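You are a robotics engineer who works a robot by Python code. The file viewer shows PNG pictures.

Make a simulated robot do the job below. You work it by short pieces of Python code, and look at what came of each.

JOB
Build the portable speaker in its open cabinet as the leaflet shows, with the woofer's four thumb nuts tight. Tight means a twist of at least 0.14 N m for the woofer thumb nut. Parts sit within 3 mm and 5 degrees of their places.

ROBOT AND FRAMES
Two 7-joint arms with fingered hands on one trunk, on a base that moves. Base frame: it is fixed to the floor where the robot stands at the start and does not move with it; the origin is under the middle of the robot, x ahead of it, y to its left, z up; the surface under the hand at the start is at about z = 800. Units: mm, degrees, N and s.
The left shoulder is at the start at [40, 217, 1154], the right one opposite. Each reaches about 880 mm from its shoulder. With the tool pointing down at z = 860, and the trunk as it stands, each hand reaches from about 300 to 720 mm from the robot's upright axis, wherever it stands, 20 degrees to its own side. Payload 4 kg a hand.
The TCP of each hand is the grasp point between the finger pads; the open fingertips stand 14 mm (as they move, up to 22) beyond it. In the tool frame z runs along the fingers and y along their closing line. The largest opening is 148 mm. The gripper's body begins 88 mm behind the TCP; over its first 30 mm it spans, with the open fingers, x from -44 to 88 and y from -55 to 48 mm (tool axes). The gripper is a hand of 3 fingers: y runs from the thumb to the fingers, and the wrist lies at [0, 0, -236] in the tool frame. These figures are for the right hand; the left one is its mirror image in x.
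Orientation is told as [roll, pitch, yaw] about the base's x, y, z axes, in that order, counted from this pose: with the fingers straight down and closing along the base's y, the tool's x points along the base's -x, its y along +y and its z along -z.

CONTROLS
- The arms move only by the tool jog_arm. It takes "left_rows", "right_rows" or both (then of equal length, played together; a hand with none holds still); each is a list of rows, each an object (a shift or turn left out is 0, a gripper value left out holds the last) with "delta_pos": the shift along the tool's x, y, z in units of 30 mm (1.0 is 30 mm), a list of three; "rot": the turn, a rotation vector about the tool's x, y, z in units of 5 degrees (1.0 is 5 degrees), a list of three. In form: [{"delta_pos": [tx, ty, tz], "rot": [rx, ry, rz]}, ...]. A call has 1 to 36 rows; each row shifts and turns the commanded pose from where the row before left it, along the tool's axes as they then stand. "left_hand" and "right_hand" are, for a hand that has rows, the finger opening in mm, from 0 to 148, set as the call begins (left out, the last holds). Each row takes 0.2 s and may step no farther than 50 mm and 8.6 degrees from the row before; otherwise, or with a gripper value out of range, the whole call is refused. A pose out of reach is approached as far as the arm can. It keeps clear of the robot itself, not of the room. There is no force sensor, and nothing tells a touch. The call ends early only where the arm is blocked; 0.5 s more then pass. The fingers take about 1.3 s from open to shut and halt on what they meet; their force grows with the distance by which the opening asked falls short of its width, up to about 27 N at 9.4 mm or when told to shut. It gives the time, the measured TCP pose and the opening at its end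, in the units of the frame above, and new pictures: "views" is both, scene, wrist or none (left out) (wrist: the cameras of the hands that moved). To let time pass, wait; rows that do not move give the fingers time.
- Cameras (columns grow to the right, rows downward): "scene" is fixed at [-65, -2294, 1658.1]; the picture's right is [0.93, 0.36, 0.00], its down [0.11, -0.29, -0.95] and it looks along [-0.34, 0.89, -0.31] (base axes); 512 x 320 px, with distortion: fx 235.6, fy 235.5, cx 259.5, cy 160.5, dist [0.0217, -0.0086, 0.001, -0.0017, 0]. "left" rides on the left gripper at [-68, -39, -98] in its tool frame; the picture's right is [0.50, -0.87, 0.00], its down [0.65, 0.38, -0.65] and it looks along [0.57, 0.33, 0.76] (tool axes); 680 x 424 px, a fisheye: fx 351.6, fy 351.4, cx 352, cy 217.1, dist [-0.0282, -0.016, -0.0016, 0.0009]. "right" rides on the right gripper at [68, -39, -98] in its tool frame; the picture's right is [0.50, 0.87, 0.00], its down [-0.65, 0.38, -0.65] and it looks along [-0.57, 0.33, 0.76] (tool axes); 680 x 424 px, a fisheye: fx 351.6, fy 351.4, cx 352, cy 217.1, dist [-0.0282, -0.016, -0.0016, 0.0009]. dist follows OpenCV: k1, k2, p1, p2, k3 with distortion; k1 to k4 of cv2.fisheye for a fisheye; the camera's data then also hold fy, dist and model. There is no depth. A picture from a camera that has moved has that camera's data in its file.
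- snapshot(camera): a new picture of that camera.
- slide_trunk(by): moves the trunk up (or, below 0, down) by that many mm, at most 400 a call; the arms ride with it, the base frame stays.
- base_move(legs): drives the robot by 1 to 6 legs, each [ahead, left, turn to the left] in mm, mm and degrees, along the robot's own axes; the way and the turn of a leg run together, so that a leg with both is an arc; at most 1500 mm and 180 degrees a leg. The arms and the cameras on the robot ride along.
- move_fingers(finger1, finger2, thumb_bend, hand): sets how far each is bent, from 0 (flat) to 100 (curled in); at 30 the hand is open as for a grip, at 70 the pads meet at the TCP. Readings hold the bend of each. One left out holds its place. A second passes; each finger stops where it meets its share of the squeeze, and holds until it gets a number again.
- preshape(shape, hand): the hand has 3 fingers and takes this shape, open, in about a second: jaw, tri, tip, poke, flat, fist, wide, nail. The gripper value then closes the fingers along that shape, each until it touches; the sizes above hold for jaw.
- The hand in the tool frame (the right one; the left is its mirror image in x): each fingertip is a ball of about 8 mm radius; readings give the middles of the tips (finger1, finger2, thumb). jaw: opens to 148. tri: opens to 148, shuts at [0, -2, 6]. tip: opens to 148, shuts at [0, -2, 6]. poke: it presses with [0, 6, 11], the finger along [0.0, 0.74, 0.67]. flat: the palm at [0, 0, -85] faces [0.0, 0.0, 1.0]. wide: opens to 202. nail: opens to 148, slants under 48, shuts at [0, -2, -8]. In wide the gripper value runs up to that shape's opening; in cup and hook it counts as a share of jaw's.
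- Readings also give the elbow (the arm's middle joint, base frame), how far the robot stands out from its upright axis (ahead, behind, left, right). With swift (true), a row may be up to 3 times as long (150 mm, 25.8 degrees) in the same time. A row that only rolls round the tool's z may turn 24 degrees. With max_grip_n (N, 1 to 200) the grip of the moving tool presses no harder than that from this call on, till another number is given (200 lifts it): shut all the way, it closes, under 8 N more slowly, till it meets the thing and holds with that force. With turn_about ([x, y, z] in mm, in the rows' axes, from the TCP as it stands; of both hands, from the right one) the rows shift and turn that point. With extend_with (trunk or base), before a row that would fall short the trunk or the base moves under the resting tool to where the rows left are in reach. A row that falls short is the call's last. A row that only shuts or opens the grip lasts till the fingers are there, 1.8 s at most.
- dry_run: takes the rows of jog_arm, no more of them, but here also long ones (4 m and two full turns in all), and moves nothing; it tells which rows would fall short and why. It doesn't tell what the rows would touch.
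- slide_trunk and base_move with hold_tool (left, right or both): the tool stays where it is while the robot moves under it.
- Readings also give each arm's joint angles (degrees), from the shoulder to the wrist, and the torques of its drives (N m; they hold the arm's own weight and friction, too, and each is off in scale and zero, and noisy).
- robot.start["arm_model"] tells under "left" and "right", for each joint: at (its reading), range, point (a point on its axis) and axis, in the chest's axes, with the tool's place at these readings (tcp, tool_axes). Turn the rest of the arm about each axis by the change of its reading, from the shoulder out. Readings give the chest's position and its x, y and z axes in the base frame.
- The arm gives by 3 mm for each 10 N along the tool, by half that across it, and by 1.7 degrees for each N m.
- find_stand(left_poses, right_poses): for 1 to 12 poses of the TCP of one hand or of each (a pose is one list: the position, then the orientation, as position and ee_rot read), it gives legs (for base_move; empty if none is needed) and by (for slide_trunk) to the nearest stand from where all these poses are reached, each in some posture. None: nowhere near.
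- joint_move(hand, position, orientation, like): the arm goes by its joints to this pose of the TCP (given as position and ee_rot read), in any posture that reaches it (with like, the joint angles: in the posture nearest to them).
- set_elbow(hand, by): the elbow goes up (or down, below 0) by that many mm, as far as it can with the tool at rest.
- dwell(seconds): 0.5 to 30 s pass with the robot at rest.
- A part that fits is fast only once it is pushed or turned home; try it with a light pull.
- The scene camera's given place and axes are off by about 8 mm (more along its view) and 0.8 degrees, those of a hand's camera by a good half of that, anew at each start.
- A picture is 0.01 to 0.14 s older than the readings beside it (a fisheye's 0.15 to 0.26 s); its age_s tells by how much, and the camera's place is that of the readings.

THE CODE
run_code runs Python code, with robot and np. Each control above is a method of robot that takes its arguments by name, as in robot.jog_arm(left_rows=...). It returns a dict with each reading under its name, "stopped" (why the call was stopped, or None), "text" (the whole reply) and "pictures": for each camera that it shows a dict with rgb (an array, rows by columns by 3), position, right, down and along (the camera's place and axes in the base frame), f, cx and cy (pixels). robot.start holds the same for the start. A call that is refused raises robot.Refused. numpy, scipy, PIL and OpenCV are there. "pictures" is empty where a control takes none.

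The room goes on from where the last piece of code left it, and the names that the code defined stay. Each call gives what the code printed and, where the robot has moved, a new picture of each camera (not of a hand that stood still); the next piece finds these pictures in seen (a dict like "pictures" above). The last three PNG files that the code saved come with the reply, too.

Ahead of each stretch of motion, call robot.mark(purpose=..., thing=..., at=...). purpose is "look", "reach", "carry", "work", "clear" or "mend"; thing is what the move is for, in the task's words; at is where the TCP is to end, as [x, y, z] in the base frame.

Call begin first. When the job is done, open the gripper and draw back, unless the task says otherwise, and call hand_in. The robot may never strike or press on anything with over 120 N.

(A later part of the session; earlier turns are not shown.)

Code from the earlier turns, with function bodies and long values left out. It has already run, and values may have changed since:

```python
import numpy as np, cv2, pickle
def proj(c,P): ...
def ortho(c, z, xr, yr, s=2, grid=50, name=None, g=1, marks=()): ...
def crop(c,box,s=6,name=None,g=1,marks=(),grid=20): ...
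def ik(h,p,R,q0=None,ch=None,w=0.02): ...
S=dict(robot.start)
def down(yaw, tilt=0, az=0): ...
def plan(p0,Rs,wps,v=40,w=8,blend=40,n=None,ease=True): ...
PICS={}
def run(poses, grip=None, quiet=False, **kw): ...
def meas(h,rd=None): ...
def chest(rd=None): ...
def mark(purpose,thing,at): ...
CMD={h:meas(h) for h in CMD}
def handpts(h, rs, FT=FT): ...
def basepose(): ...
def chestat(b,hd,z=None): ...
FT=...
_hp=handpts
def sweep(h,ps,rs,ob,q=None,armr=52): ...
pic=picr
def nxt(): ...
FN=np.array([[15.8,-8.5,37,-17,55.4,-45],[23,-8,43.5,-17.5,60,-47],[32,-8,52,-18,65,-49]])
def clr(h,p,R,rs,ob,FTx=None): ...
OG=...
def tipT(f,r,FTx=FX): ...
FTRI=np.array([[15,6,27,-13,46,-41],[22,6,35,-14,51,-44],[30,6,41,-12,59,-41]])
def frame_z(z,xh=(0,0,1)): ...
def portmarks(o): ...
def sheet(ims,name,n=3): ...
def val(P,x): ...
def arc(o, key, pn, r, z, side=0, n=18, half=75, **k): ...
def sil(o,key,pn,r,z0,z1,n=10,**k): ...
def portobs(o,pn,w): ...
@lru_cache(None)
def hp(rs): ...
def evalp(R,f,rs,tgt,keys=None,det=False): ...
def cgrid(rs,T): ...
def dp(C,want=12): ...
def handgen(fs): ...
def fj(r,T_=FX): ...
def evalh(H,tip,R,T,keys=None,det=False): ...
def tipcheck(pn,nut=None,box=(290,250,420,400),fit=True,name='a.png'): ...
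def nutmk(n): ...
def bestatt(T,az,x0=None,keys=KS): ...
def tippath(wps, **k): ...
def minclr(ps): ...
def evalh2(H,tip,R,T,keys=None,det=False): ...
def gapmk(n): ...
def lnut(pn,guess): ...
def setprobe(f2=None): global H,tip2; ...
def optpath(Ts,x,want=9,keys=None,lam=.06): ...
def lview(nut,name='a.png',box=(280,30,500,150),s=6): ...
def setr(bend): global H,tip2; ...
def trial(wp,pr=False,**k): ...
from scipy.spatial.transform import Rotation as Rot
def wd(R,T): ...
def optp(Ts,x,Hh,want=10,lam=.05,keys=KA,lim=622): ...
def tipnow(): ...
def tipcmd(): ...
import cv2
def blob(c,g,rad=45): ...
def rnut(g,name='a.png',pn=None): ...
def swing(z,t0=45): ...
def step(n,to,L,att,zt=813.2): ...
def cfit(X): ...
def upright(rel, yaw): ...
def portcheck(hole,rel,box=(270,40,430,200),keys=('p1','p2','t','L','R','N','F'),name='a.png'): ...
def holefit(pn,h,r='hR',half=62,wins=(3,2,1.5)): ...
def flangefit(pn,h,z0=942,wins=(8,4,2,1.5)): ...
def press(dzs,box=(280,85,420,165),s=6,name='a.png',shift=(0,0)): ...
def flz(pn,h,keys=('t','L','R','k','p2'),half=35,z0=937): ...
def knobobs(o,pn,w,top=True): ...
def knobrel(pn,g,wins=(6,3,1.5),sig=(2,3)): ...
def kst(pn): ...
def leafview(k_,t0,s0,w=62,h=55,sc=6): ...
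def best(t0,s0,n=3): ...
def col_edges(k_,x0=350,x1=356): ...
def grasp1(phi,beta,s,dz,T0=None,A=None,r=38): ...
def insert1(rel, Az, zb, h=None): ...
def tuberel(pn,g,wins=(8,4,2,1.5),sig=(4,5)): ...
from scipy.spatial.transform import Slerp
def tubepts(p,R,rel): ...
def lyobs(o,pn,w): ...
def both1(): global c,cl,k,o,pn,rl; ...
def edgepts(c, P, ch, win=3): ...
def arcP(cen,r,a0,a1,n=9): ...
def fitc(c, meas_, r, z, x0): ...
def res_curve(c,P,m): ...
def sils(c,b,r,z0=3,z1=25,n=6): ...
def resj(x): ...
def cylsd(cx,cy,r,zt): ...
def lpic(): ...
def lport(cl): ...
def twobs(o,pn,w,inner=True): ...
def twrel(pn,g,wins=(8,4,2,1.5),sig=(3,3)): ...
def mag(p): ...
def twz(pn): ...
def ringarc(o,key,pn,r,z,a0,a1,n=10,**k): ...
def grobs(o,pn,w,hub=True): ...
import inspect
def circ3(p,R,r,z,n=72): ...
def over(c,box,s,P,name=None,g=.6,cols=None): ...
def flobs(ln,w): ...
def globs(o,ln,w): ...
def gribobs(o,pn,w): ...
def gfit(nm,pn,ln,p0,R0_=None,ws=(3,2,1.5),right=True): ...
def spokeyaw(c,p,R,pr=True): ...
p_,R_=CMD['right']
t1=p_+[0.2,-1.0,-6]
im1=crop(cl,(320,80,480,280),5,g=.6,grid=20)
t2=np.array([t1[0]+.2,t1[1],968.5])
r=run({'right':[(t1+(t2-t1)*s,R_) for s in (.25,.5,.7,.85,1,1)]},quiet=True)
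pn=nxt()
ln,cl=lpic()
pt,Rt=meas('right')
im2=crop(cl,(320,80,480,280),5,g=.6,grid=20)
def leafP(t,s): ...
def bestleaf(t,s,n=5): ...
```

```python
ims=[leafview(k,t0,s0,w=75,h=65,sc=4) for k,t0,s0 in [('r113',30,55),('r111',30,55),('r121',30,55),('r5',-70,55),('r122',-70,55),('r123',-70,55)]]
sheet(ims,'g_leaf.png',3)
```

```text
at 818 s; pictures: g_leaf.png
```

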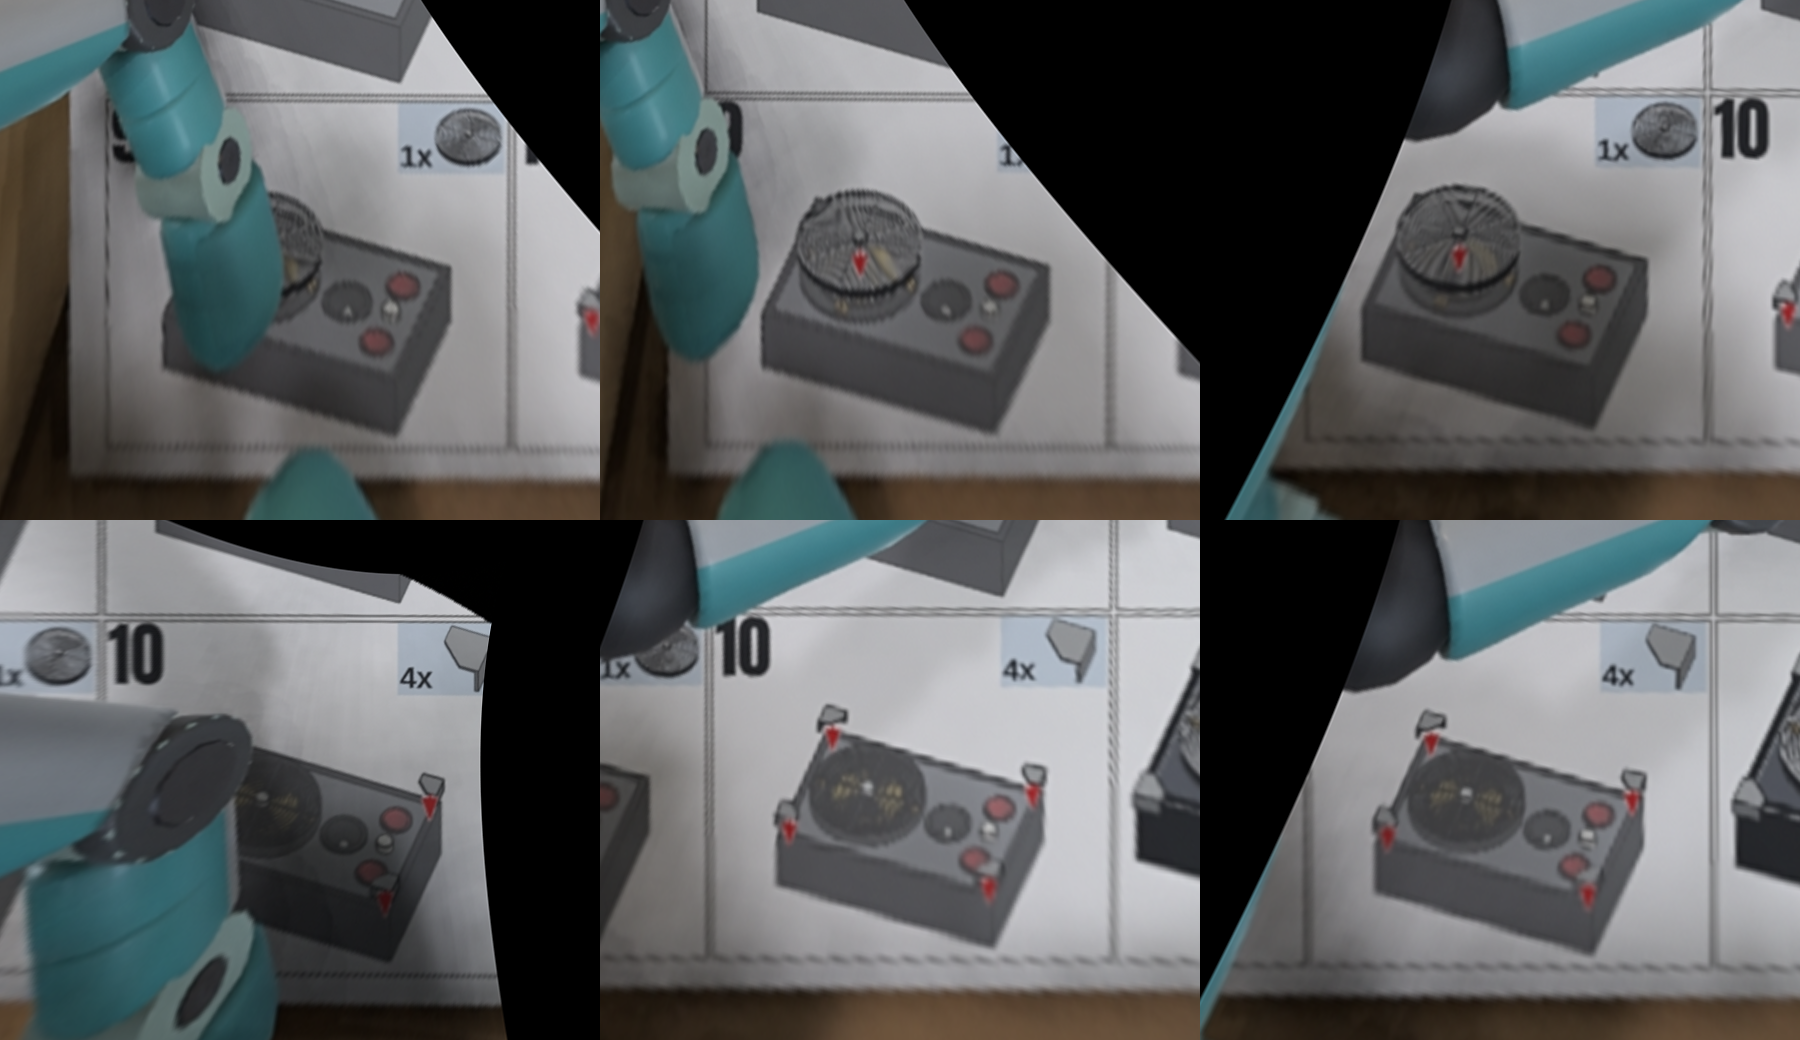

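```python
p_,R_=CMD['right']; print(p_)
t1=np.array([p_[0]+.3,p_[1]-.2,952.])
zs=[965.5,962.5,959.5,956,952,952]
r=run({'right':[(np.array([t1[0],t1[1],z]),R_) for z in zs]},quiet=True); print(r['stopped'],meas('right')[0].round(1),S['right_fingertips'],S['right_joint torques'])
pn=nxt(); c=pic('right',pn); ln,cl=lpic(); pt,Rt=meas('right')
o12=gfit('grc',pn,ln,pt+[0,0,1.2])
crop(cl,(320,80,480,280),5,g=.6,grid=20,name='g_b9.png'); print(pn,ln)
```

```text
[531.01277596 273.60920495 968.5       ]
None [529.5 275.1 962.6] [[15.1, 9.1, -10.4], [-14.7, 7.4, -10.6], [0.7, -18.7, -10.5]] [8.54, 1.22, 1.19, -1.37, -1.0, -0.51, -0.03]
grc_rx=0.2(0.1) grc_ry=-0.2(0.1) grc_rz=-0.6(1.1) grc_x=529.2(0.1) grc_y=275.3(0.1) grc_z=964.2(0.1)

rms 0.58 bad: [(('grc:lt', 'l91'), 1.0)]
[529.21 275.31 964.16] normal tilt [-0.17 -0.18] ring bottom centre [529.3  275.4  935.16]
r231 l91
at 820 s; pictures: scene, right, g_b9.png
```

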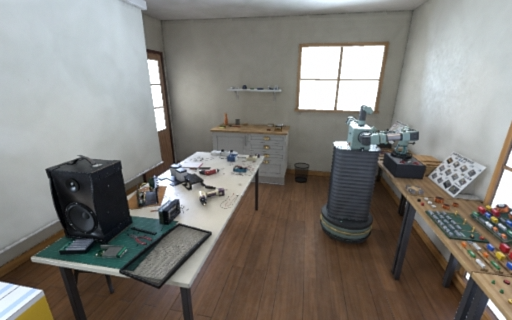

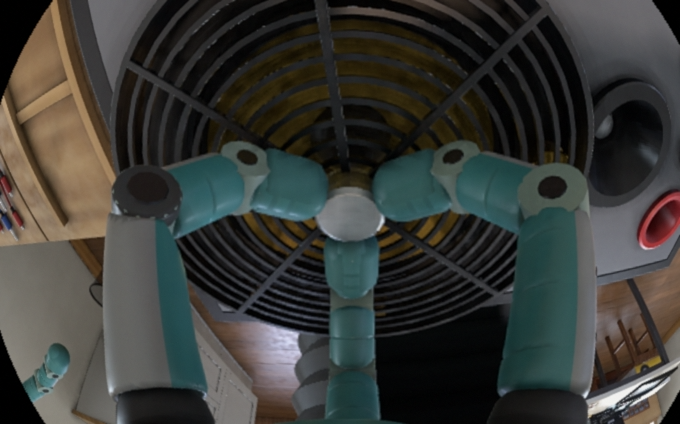

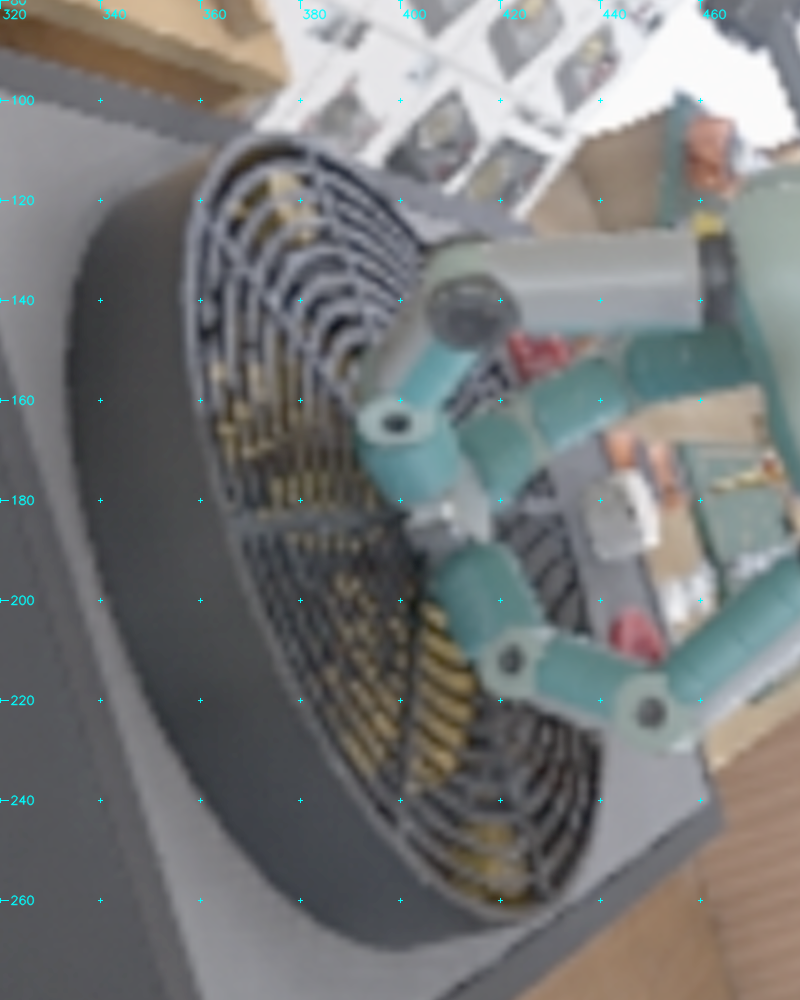

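```python
def bestview(P,n=8,m=30):
    out=[]
    for k,c_ in PICS.items():
        if not (k[0] in 'rl'): continue
        try:
            d=np.array(P)-c_['position']
            if d@c_['along']<=0: continue
            uv=np.array(proj(c_,np.array([P]))).reshape(-1,2)
            if not(m<uv[0,0]<680-m and m<uv[0,1]<424-m): continue
            out.append((round(float(np.linalg.norm(d))),k,uv[0].round().tolist(),(-d/np.linalg.norm(d)).round(2).tolist()))
        except Exception as e: pass
    return sorted(out)[:n]
for x in bestview([461,-292,835],30): print(x)
```

```text
(148, 'r87', [563.0, 306.0], [0.02, 0.9, 0.44])
(163, 'r86', [549.0, 267.0], [0.01, 0.84, 0.54])
(167, 'r88', [542.0, 254.0], [0.02, 0.82, 0.58])
(229, 'r66', [317.0, 377.0], [-0.34, 0.86, 0.38])
(230, 'r68', [328.0, 373.0], [-0.36, 0.84, 0.4])
(239, 'r207', [561.0, 184.0], [0.47, 0.56, 0.68])
(242, 'r206', [552.0, 174.0], [0.46, 0.54, 0.7])
(260, 'r221', [428.0, 379.0], [0.92, 0.12, 0.37])
(260, 'r222', [429.0, 381.0], [0.92, 0.12, 0.37])
(270, 'r220', [425.0, 359.0], [0.9, 0.11, 0.43])
(277, 'r223', [421.0, 334.0], [0.87, 0.11, 0.49])
(280, 'r219', [423.0, 324.0], [0.85, 0.11, 0.51])
(306, 'r125', [602.0, 54.0], [0.73, 0.38, 0.57])
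(313, 'r12', [37.0, 140.0], [-0.26, 0.78, 0.56])
(313, 'r13', [39.0, 139.0], [-0.26, 0.78, 0.57])
(322, 'r15', [491.0, 355.0], [0.12, 0.72, 0.68])
(339, 'r11', [64.0, 114.0], [-0.24, 0.73, 0.64])
(373, 'r32', [385.0, 228.0], [-0.14, 0.67, 0.73])
(446, 'r0', [187.0, 75.0], [-0.38, 0.34, 0.86])
(471, 'l5', [343.0, 37.0], [-0.05, 0.85, 0.52])
(473, 'l3', [346.0, 37.0], [-0.05, 0.85, 0.52])
(473, 'l4', [341.0, 37.0], [-0.04, 0.85, 0.52])
(479, 'l9', [445.0, 289.0], [0.18, 0.95, 0.27])
(482, 'l8', [442.0, 282.0], [0.18, 0.94, 0.29])
(487, 'l7', [439.0, 274.0], [0.18, 0.93, 0.31])
(519, 'l6', [426.0, 220.0], [0.17, 0.87, 0.46])
(545, 'l10', [437.0, 232.0], [0.15, 0.9, 0.42])
(548, 'r107', [649.0, 56.0], [0.46, 0.66, 0.59])
(548, 'r108', [649.0, 58.0], [0.46, 0.66, 0.59])
(567, 'r58', [38.0, 259.0], [0.01, 0.93, 0.38])
at 820 s; pictures: none, as the robot has not moved
```

```python
def around_(k,P,hw=90,hh=70,s=5,g=.8):
    c_=PICS[k]; uv=np.array(proj(c_,np.array([P]))).reshape(-1,2)[0]
    x0=int(np.clip(uv[0]-hw,0,680-2*hw)); y0=int(np.clip(uv[1]-hh,0,424-2*hh))
    return crop(c_,(x0,y0,x0+2*hw,y0+2*hh),s,g=g,grid=20)
Pb=[461,-292,830]
sheet([around_('r87',Pb,130,110,3.4),around_('r88',Pb,130,110,3.4),around_('r207',Pb,88,74,5),around_('r66',Pb,88,74,5)],'cap_v1.png',2)
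sheet([around_('r222',Pb,110,70,4),around_('r219',Pb,110,70,4),around_('r15',Pb,74,47,6),around_('r32',Pb,74,47,6)],'cap_v2.png',2)
```

```text
at 820 s; pictures: cap_v1.png, cap_v2.png
```

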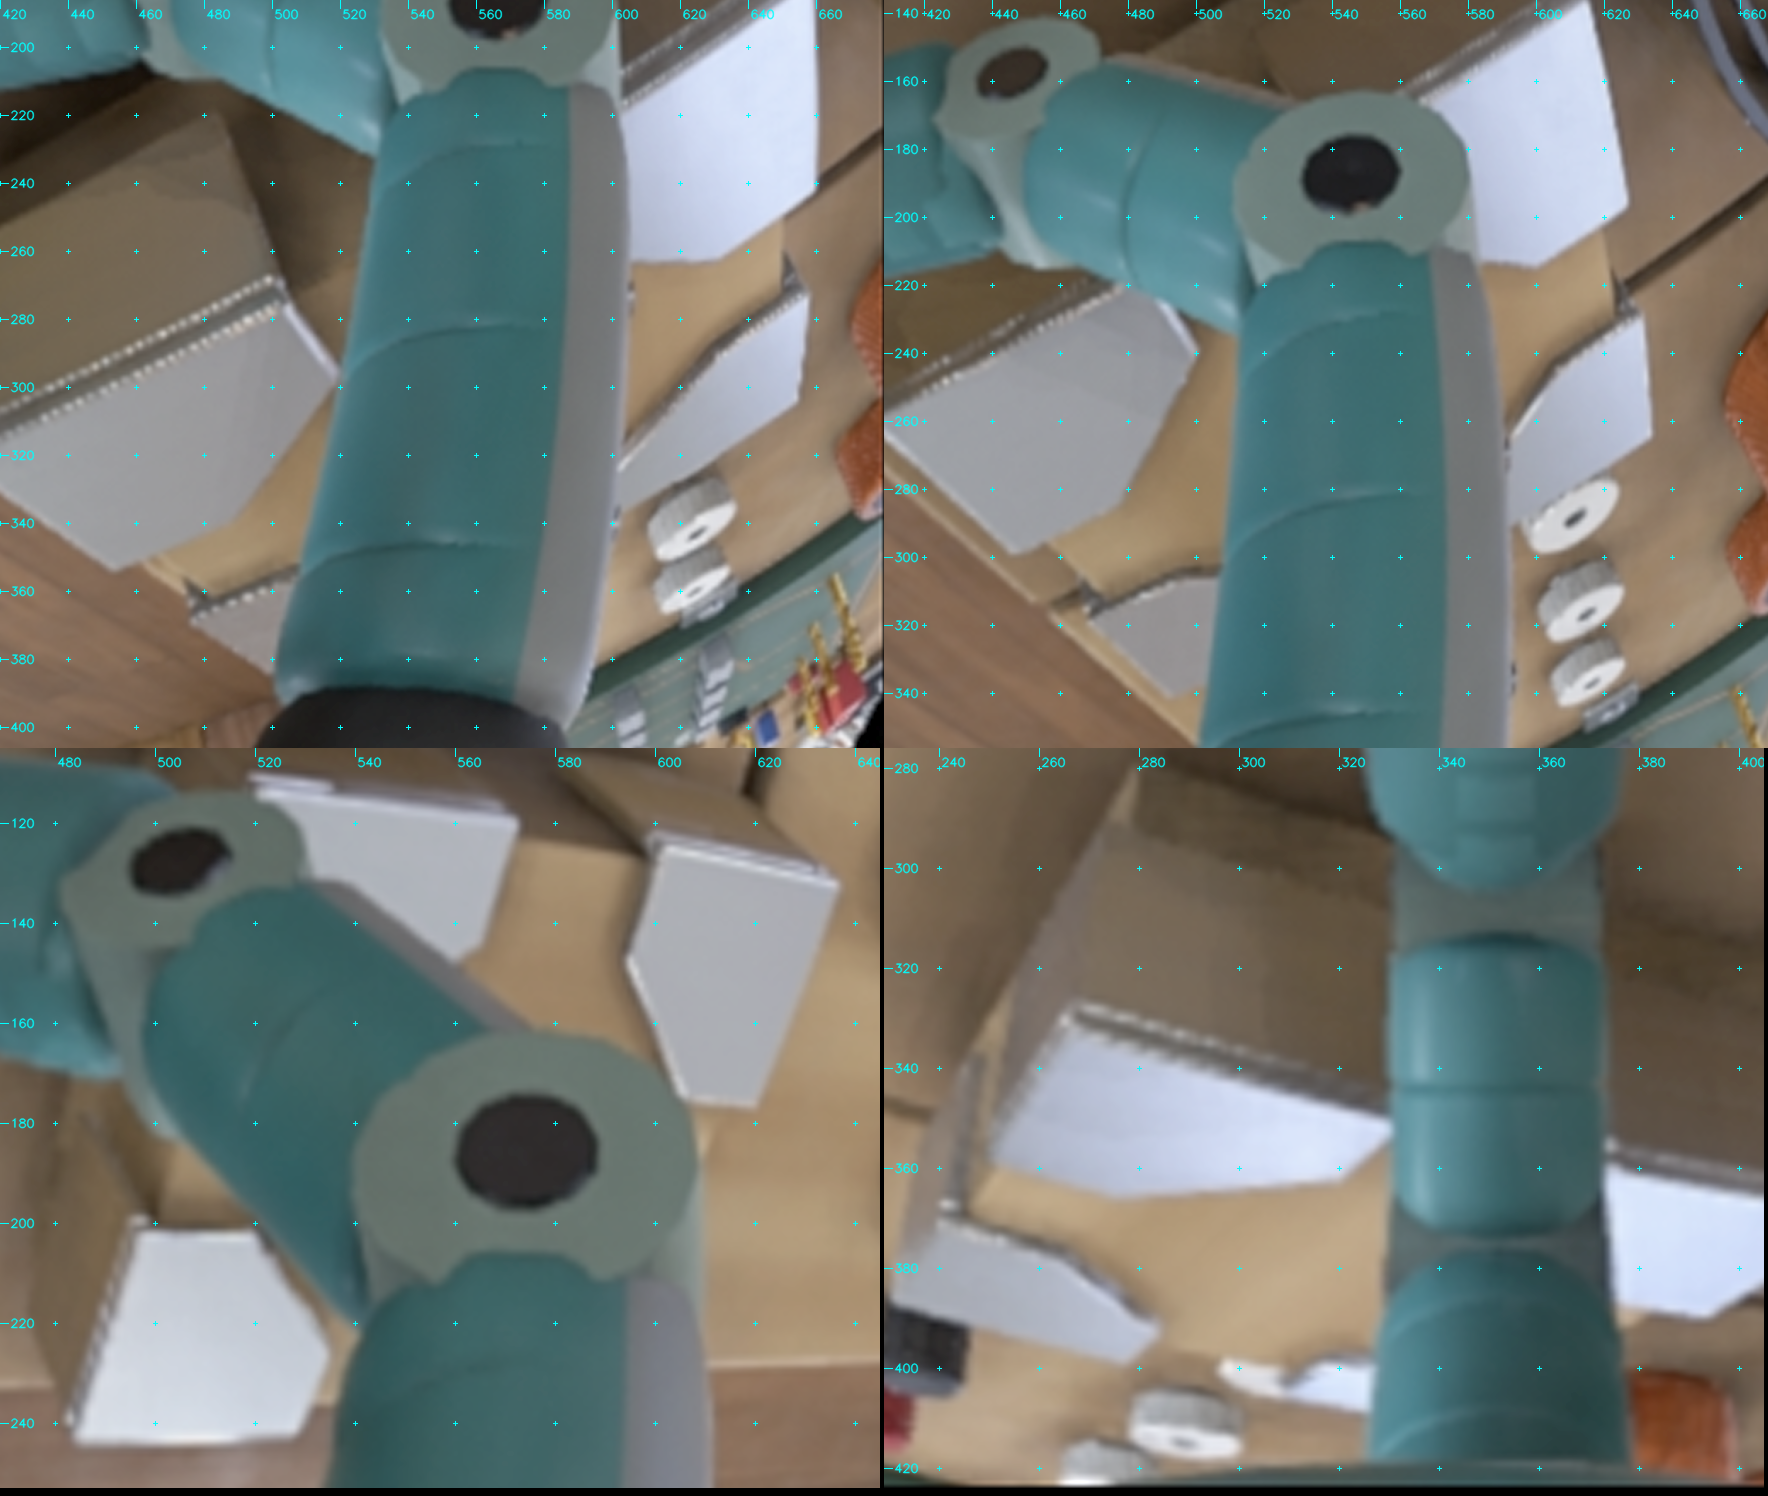

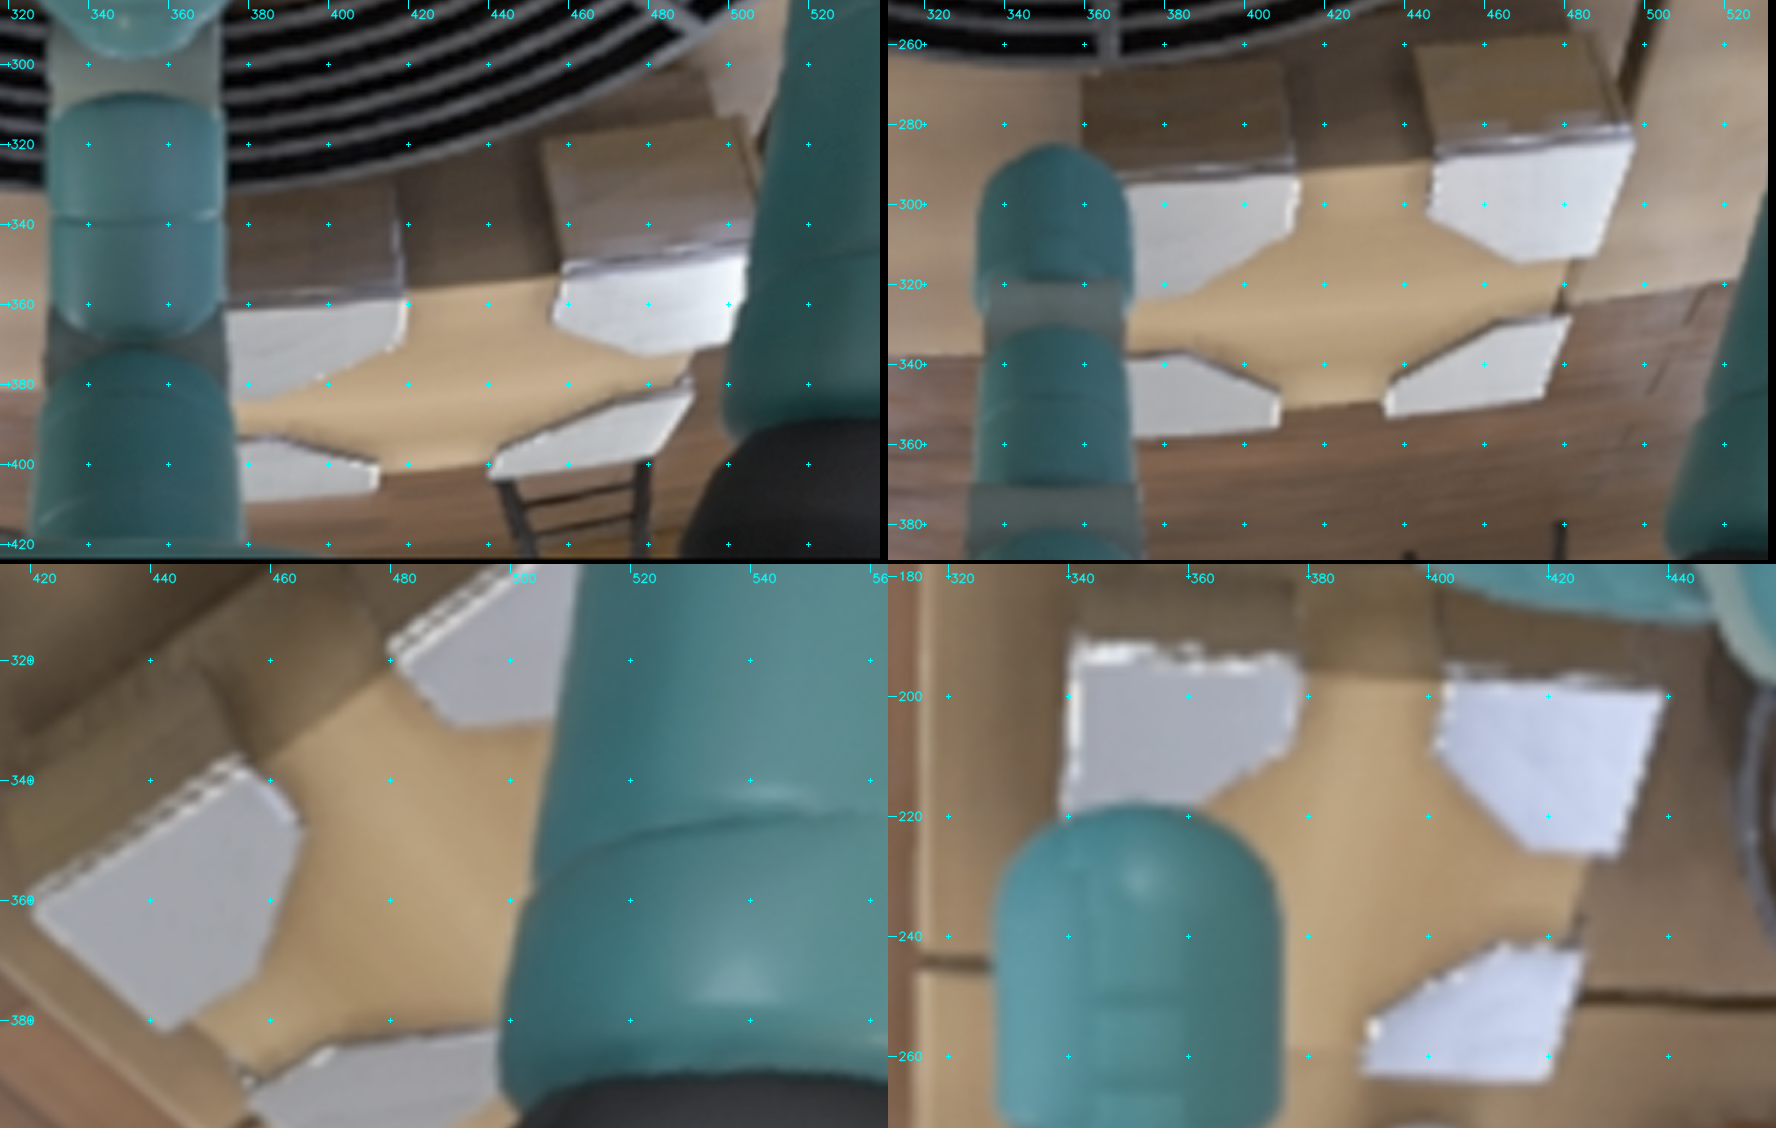

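```python
ims=[ortho(PICS[k],840.3,(400,520),(-352,-232),s=5,grid=20,g=.9) for k in ('r207','r219','r88','r87','r15','r32')]
sheet(ims,'cap_v3.png',3)
```

```text
at 820 s; pictures: cap_v3.png
```

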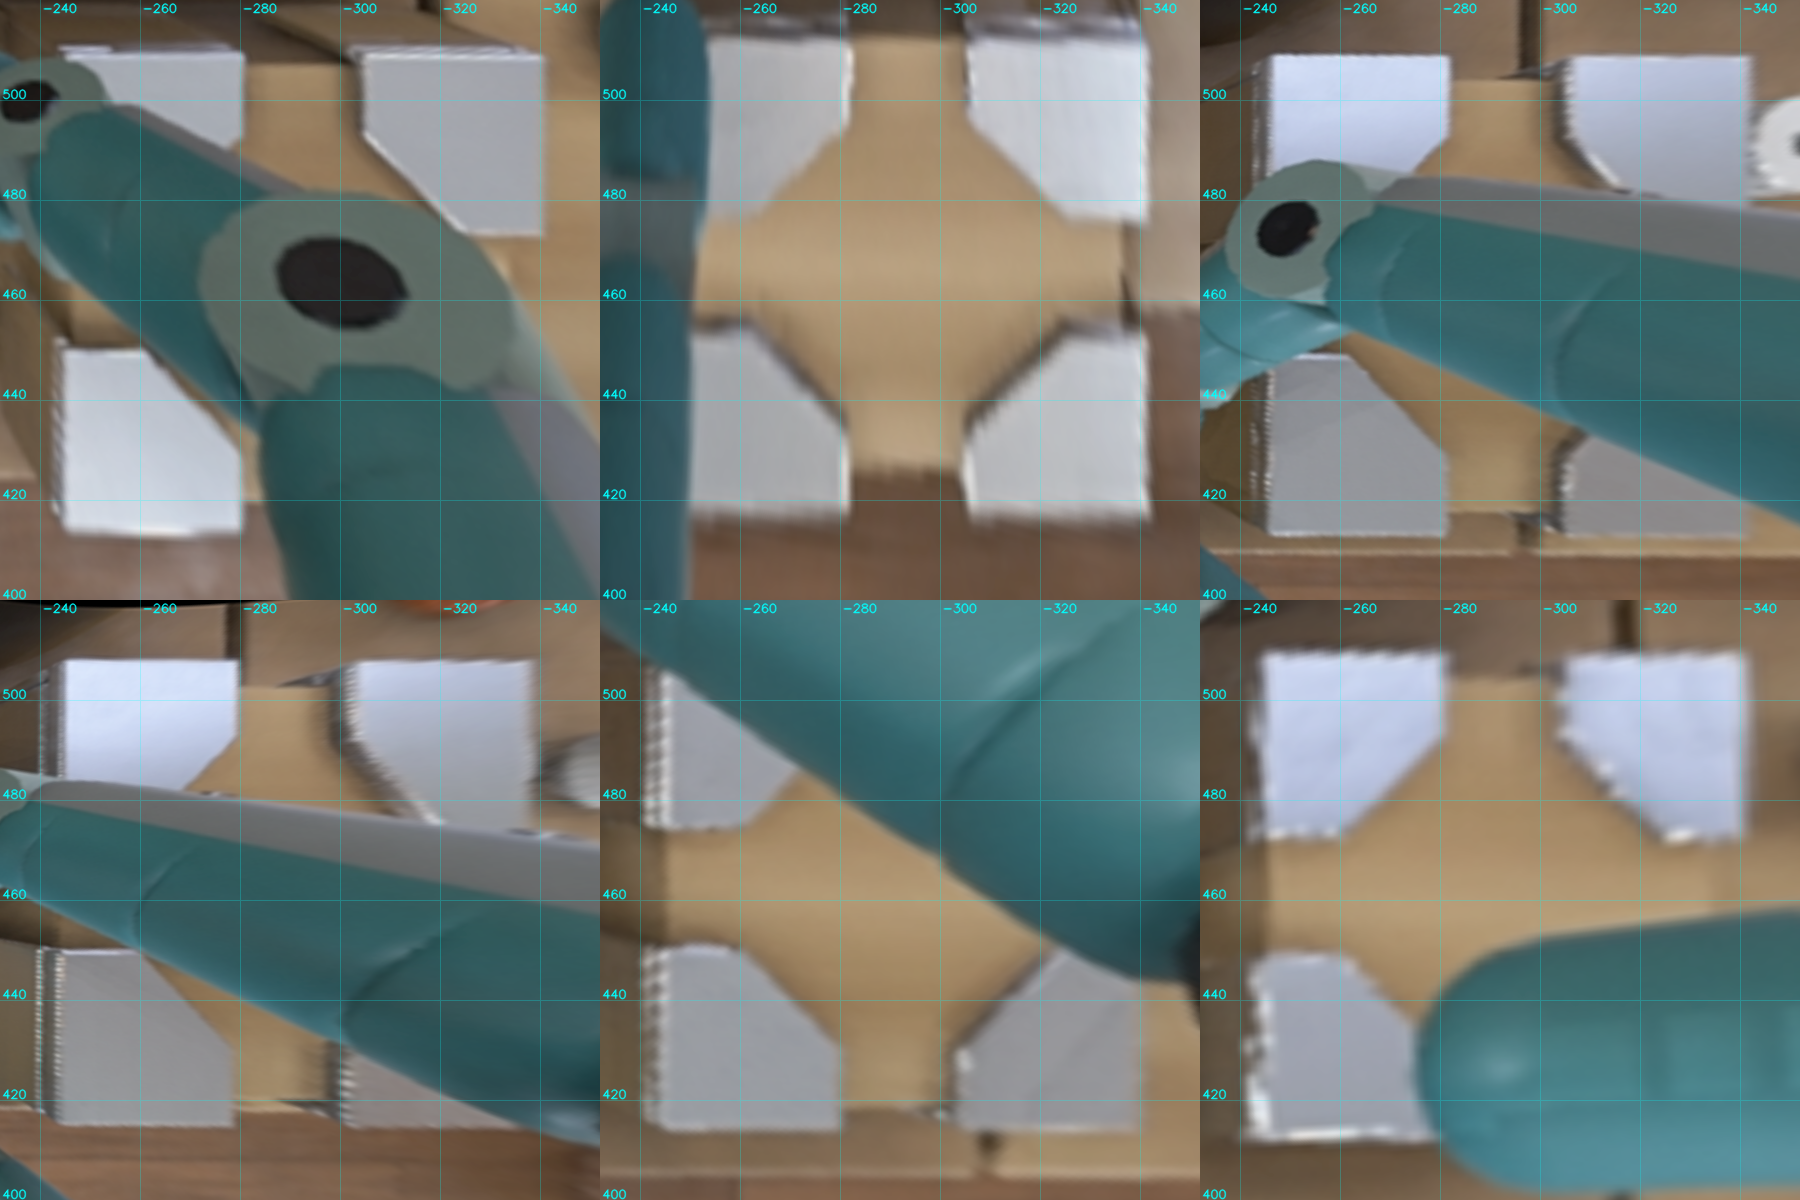

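```python
print(type(FN)); print(FN if not callable(FN) else 'callable')
print(FTRI)
P,Rr,Lb=handpts('right',(24,24,24),FN)
for p,r_,l in zip(P,Rr,Lb):
    if l.startswith('t') or l.startswith('cam') : print(l,p.round(1),round(float(r_),1))
print(sorted(set(Lb)))
```

```text
<class 'numpy.ndarray'>
[[ 15.8  -8.5  37.  -17.   55.4 -45. ]
 [ 23.   -8.   43.5 -17.5  60.  -47. ]
 [ 32.   -8.   52.  -18.   65.  -49. ]]
[[ 15   6  27 -13  46 -41]
 [ 22   6  35 -14  51 -44]
 [ 30   6  41 -12  59 -41]]
th0 [  0. -24.  -8.] 8.0
th0 [  0.  -28.1  -9.9] 8.3
th0 [  0.  -32.2 -11.8] 8.6
th0 [  0.  -36.3 -13.7] 8.9
th0 [  0.  -40.4 -15.6] 9.2
th0 [  0.  -44.4 -17.6] 9.5
th1 [  0.  -44.4 -17.6] 9.5
th1 [  0.  -47.7 -23.5] 9.7
th1 [  0.  -50.9 -29.4] 9.9
th1 [  0.  -54.1 -35.4] 10.1
th1 [  0.  -57.3 -41.3] 10.3
th1 [  0.  -60.6 -47.2] 10.5
th2 [  0.  -60.6 -47.2] 10.5
th2 [  0.  -56.4 -56.2] 10.6
th2 [  0.  -52.3 -65.1] 10.7
th2 [  0.  -48.2 -74.1] 10.8
th2 [  0.  -44.1 -83. ] 10.9
th2 [  0. -40. -92.] 11.0
cam [ 58. -47. -96.] 8.0
cam [  58.  -47. -120.] 8.0
cam [ 58. -28. -96.] 8.0
cam [  58.  -28. -120.] 8.0
cam [ 80. -47. -96.] 8.0
cam [  80.  -47. -120.] 8.0
cam [ 80. -28. -96.] 8.0
cam [  80.  -28. -120.] 8.0
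['cam', 'f10', 'f11', 'f12', 'f20', 'f21', 'f22', 'palm', 'th0', 'th1', 'th2']
at 820 s; pictures: none, as the robot has not moved
```

```python
am=robot.start['arm_model']['right']
print([(j['at'],j['range']) for j in (am['joints'] if isinstance(am,dict) and 'joints' in am else am)] if True else '')
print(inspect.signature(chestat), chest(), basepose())
print(S['right_joint angles'],S['left_joint angles'])
print(down(0,20,0).round(2))
```

```text
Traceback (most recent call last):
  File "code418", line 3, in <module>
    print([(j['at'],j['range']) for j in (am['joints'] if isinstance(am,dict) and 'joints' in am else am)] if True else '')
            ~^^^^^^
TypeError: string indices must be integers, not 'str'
at 820 s; pictures: none, as the robot has not moved
```

```python
print(am)
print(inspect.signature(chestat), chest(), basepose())
print(S['right_joint angles'],S['left_joint angles'])
print(down(0,20,0).round(2))
```

```text
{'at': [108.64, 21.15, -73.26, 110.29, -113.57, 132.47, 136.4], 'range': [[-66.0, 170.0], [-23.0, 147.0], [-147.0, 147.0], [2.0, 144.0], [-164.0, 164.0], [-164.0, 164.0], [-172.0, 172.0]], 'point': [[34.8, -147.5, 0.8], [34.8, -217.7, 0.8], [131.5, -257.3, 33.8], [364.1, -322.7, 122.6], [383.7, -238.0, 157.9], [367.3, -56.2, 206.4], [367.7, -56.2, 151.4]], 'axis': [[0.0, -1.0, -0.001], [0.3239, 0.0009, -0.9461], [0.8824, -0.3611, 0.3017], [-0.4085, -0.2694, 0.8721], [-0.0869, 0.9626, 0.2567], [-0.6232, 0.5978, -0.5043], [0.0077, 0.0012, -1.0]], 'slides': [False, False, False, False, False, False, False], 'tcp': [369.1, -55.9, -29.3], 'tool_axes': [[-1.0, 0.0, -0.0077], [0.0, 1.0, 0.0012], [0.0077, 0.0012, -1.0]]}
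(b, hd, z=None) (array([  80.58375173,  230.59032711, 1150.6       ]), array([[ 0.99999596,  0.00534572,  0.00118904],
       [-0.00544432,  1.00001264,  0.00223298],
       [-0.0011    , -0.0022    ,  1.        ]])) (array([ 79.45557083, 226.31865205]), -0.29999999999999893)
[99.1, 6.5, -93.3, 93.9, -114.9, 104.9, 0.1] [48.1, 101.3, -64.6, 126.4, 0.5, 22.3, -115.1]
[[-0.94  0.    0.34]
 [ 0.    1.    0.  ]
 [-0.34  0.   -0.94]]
at 820 s; pictures: none, as the robot has not moved
```

```python
BLK={'nr':(np.array([413.,-340.5]),45),'nl':(np.array([413.,-244.]),-45),'fr':(np.array([509.,-340.5]),135),'fl':(np.array([509.,-244.]),225)}
CAB={'nr':(np.array([410.3,11.]),45),'nl':(np.array([411.3,389.2]),-45),'fr':(np.array([648.8,10.3]),135),'fl':(np.array([649.9,388.5]),225)}
def dirv(a): return np.array([np.cos(np.radians(a)),np.sin(np.radians(a)),0.])
INN={'th':90,'f2':-30,'f1':-150}
lo=np.array([r[0] for r in am['range']]); hi=np.array([r[1] for r in am['range']])
def bestik(h,p,R,ch,seeds=None):
    q0=np.array(S[h+'_joint angles']); out=[]
    for j7 in (-120,0,120):
        q=q0.copy(); q[6]=j7
        q,e=ik(h,p,R,q,ch); q,e=ik(h,p,R,q,ch); out.append((e,q))
    return min(out,key=lambda x:(round(x[0]),abs(x[1][6])))
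def tab(b,hd,tilt,inn,z=None):
    ch=chestat(np.array(b),hd,z)
    for nm,D,z0,off in (('pick',BLK,838,20),('place',CAB,935,15)):
        for k,(cp,ph) in D.items():
            p=np.array([*cp,z0])+off*dirv(ph); R=down(ph+INN[inn],tilt,ph)
            e,q=bestik('right',p,R,ch); print(nm,k,'err',e,np.round(q).astype(int),'margin',int(np.minimum(q-lo,hi-q).min()))
for inn in('th','f2'):
    print(inn); tab((79.5,226.3),-.3,22,inn)
```

```text
th
pick nr err 0.0 [  93   97 -110   97  -93   69  -72] margin 36
pick nl err 0.0 [  85   89 -106  130 -153   89   68] margin 10
pick fr err 0.0 [  68   64  -72   55 -129  127  170] margin 2
pick fl err 0.0 [  94   61 -114   92 -130  111  130] margin 32
place nr err 26.8 [  78   64  -74  142 -126   94    3] margin 2
place nl err 8.3 [  91  -21  -90   94 -152  141  103] margin 2
place fr err 0.0 [  94   31  -99   62  -99  112 -142] margin 30
place fl err 74.9 [  91  -21  -90   33 -134  131  141] margin 2
f2
pick nr err 0.0 [  93   97 -110   97  -93   68   48] margin 36
pick nl err 0.3 [ 123   88 -145  130 -153   88 -170] margin 2
pick fr err 0.0 [  88   64 -110   55 -102  110  -64] margin 36
pick fl err 0.0 [ 111   54 -143   92 -110   90 -101] margin 3
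place nr err 26.8 [  41   44  -22  142 -162  151   84] margin 2
place nl err 8.4 [  91  -21  -90   94 -152  141 -137] margin 2
place fr err 0.0 [ 94  31 -99  62 -99 112 -22] margin 48
place fl err 75.0 [  91  -21  -90   33 -134  131  -99] margin 2
at 820 s; pictures: none, as the robot has not moved
```

```python
def vplane(c,p0,e1,e2,r1,r2,s=8,g=.7):
    a=np.arange(r1[0],r1[1],1/s); b=np.arange(r2[1],r2[0],-1/s); A_,B_=np.meshgrid(a,b)
    P=np.array(p0)+A_[...,None]*np.array(e1)+B_[...,None]*np.array(e2); uv=np.array(proj(c,P.reshape(-1,3))).reshape(-1,2)
    im=cv2.remap(c['rgb'],uv[:,0].reshape(A_.shape).astype(np.float32),uv[:,1].reshape(A_.shape).astype(np.float32),cv2.INTER_CUBIC)
    im=(255*(im/255.)**g).astype(np.uint8).copy()
    for x in range(int(np.ceil(r1[0]/10))*10,int(r1[1]),10):
        X=int((x-r1[0])*s); cv2.line(im,(X,0),(X,8),(0,255,255),1); cv2.putText(im,str(x),(X+2,20),0,.4,(0,255,255),1)
    for y in range(int(np.ceil(r2[0]/5))*5,int(r2[1]),5):
        Y=int((r2[1]-y)*s); cv2.line(im,(0,Y),(12,Y),(0,255,255),1); cv2.line(im,(im.shape[1]-12,Y),(im.shape[1],Y),(0,255,255),1); cv2.putText(im,str(y),(14,Y+4),0,.4,(0,255,255),1)
    return im
ims=[vplane(PICS['r88'],(0,-245,0),(1,0,0),(0,0,1),(405,515),(798,846),7),vplane(PICS['r222'],(513,0,0),(0,1,0),(0,0,1),(-350,-240),(798,846),7),
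     vplane(PICS['r87'],(0,-243,0),(1,0,0),(0,0,1),(405,515),(798,846),7),vplane(PICS['r219'],(513,0,0),(0,1,0),(0,0,1),(-350,-240),(798,846),7)]
sheet(ims,'cap_v4.png',2)
ims=[ortho(PICS[k],z,(400,700),(-560,-300),s=2.5,grid=50,g=.9) for k,z in (('r223',803),('r223',835),('r207',803))]
sheet(ims,'cap_v5.png',3)
```

```text
at 820 s; pictures: cap_v4.png, cap_v5.png
```

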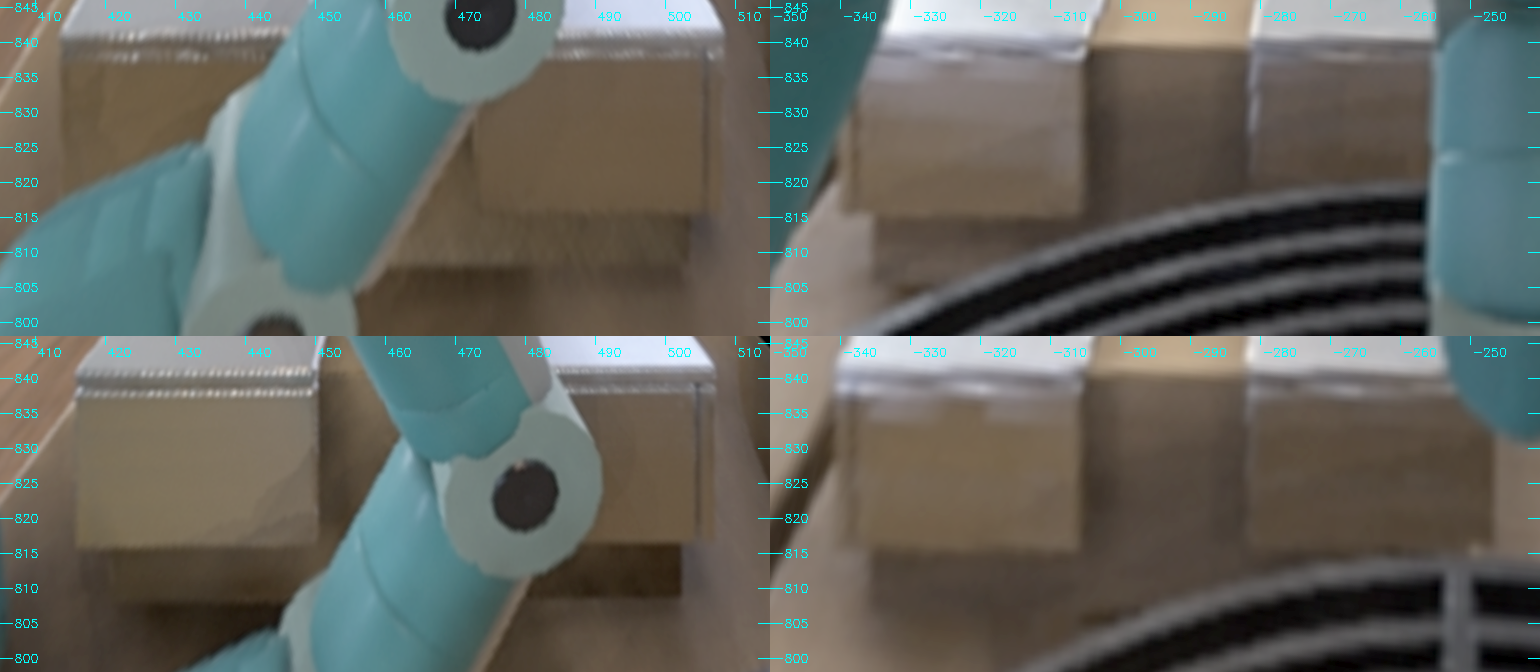

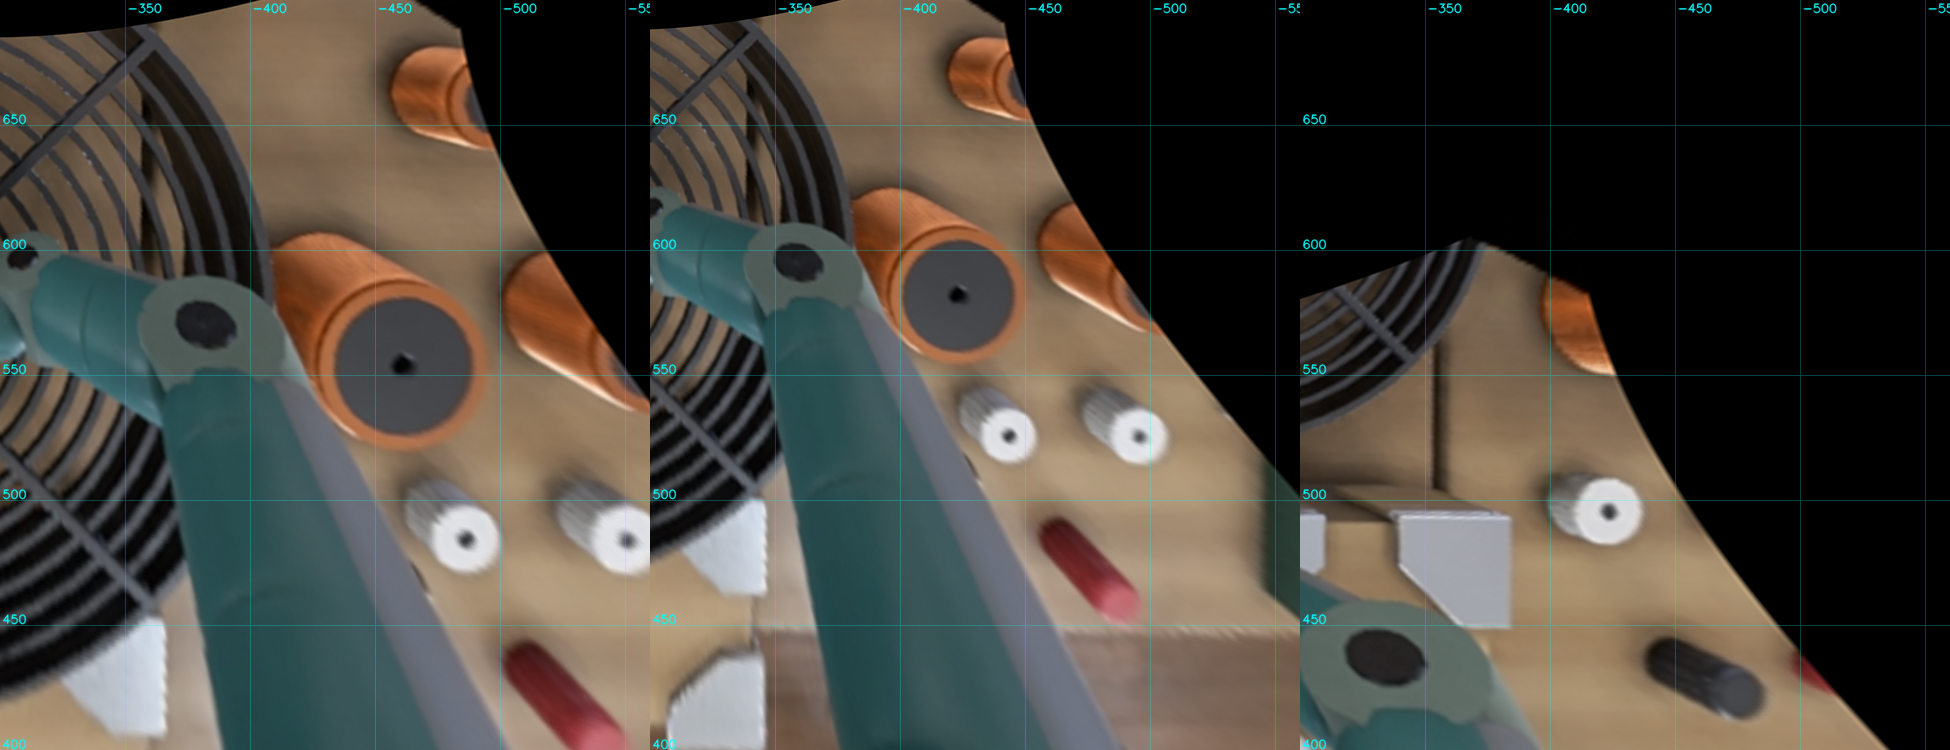

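```python
FAZ={'th':-90,'f2':30,'f1':150}
def capgrasp(cp,top,ph,inn,al,dt=5.5,dfa=7.3,zb=-3+8):
    # returns TCP,R,rho: inner ball dt before the cut edge at zb over the plate's top
    R=down(ph+INN[inn],al,ph); d=dirv(ph); ca,sa=np.cos(np.radians(al)),np.sin(np.radians(al))
    rho=(dfa*2**.5+37.5+dt)/(1.5*ca+.866)
    ball=np.array([cp[0],cp[1],top+zb])+(37.5+dt)*d
    rad=d*ca+np.array([0,0,sa])
    p=ball-rho*rad+8.3*R[:,2]
    return p,R,rho
OC=dict(OG)
for k in('grille','p1','p1f','tweeter','shaft','woof'): OC.pop(k)
def cyl_(cx,cy,r,z0,z1):
    def f(X):
        X=np.atleast_2d(X); a=np.hypot(X[:,0]-cx,X[:,1]-cy)-r; b=np.maximum(X[:,2]-z1,z0-X[:,2])
        return np.where((a>0)&(b>0),np.hypot(a,b),np.maximum(a,b))
    return f
OC['grille']=cyl_(529.8,275.1,95.3,934,964.3); OC['hub']=cyl_(529.8,275.1,11.5,934,975)
OC['portA']=cyl_(587.9,64.7,26,934,939.5); OC['portB']=cyl_(471.4,65.1,26,934,939.5); OC.pop('port2')
OC['coil']=cyl_(580,-426,28,803,836); OC['wk']=cyl_(498,-412,12,803,818); OC['bc']=cyl_(434,-448,10,803,831)
AL=20
pG,RG_,rho=capgrasp(BLK['fr'][0],840.3,135,'f2',AL); print(pG.round(1),rho)
P,Rr,Lb=handpts('right',(rho,)*3,FN); X=pG+P@RG_.T
for i in range(len(Lb)):
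    if Lb[i] in('th0','f10','f20') and Lb[i-1]!=Lb[i]: print(Lb[i],X[i].round(1))
print(clr('right',pG,RG_,(30,)*3,OC,FN)[:5])
p_,R_=CMD['right']
pHv=pG+[0,0,38]
wps=[(np.array([530,275,1005.]),R_),(np.array([520,100,1020.]),Slerp([0,1],Rot.from_matrix([R_,RG_]))(.3).as_matrix()),(np.array([500,-200,990.]),Slerp([0,1],Rot.from_matrix([R_,RG_]))(.85).as_matrix()),(pHv,RG_)]
ps=plan(np.array([529.5,275,964]),R_,wps,v=42,blend=70); print(len(ps))
FT_=FT; FT=FN
try: _hp.cache_clear()
except Exception as e: print(e)
Q=sweep('right',ps[2:],(30,30,30),OC); print(Q[::3].round(0))
for k in ('fr','nr','fl','nl'):
    pP,RP,_=capgrasp(CAB[k][0]-3.2*2**.5*dirv(CAB[k][1])[:2],937.8,CAB[k][1],'f2',AL)
    print(k,pP.round(1),[x for x in clr('right',pP,RP,(rho,)*3,OC,FN) if x[1]!='cab'][:3],[x for x in clr('right',pP,RP,(28,)*3,OC,FN) if x[1]!='cab'][:1])
```

```text
[ 492.2 -323.7  829.5] 23.433463727952464
f10 [ 487.5 -347.7  833. ]
f20 [ 478.5 -310.   845. ]
th0 [ 516.2 -319.   833. ]
[(-1.0, 'block', 'f20'), (20.9, 'table', 'th0'), (24.6, 'wk', 'f10'), (44.0, 'coil', 'cam'), (61.3, 'bc', 'f11')]
19
'function' object has no attribute 'cache_clear'
right ikerr 0 [(24.3, 'block', 'f10'), (32.5, 'hub', 'th0'), (41.5, 'grille', 'f10'), (54.6, 'wk', 'f10'), (56.1, 'knob', 'th0')] q end [  93.    66.2 -110.2   59.4 -105.   112.6  -61.7]
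[[ 103.   12.  -91.   95. -111.  109.   -2.]
 [ 104.   32.  -91.  105. -108.  111.   -6.]
 [ 105.   49.  -95.  106. -106.  114.  -16.]
 [ 107.   62. -102.   97. -108.  120.  -31.]
 [ 105.   68. -108.   82. -110.  121.  -47.]
 [  95.   67. -110.   63. -106.  113.  -60.]]
fr [635.2  23.9 927. ] [(5.8, 'portA', 'f20'), (58.7, 'knob', 'f21'), (73.5, 'rtop', 'th0')] [(4.2, 'portA', 'f20')]
nr [423.9  24.6 927. ] [(5.7, 'portB', 'f20'), (57.1, 'knob', 'f21'), (105.9, 'portA', 'f20')] [(4.2, 'portB', 'f20')]
fl [636.3 374.9 927. ] [(4.6, 'grille', 'f21'), (32.9, 'rtop', 'f10'), (84.9, 'hub', 'f21')] [(1.3, 'grille', 'f21')]
nl [424.9 375.6 927. ] [(3.9, 'grille', 'f21'), (84.2, 'hub', 'f21'), (119.5, 'table', 'th0')] [(0.7, 'grille', 'f21')]
at 820 s; pictures: none, as the robot has not moved
```

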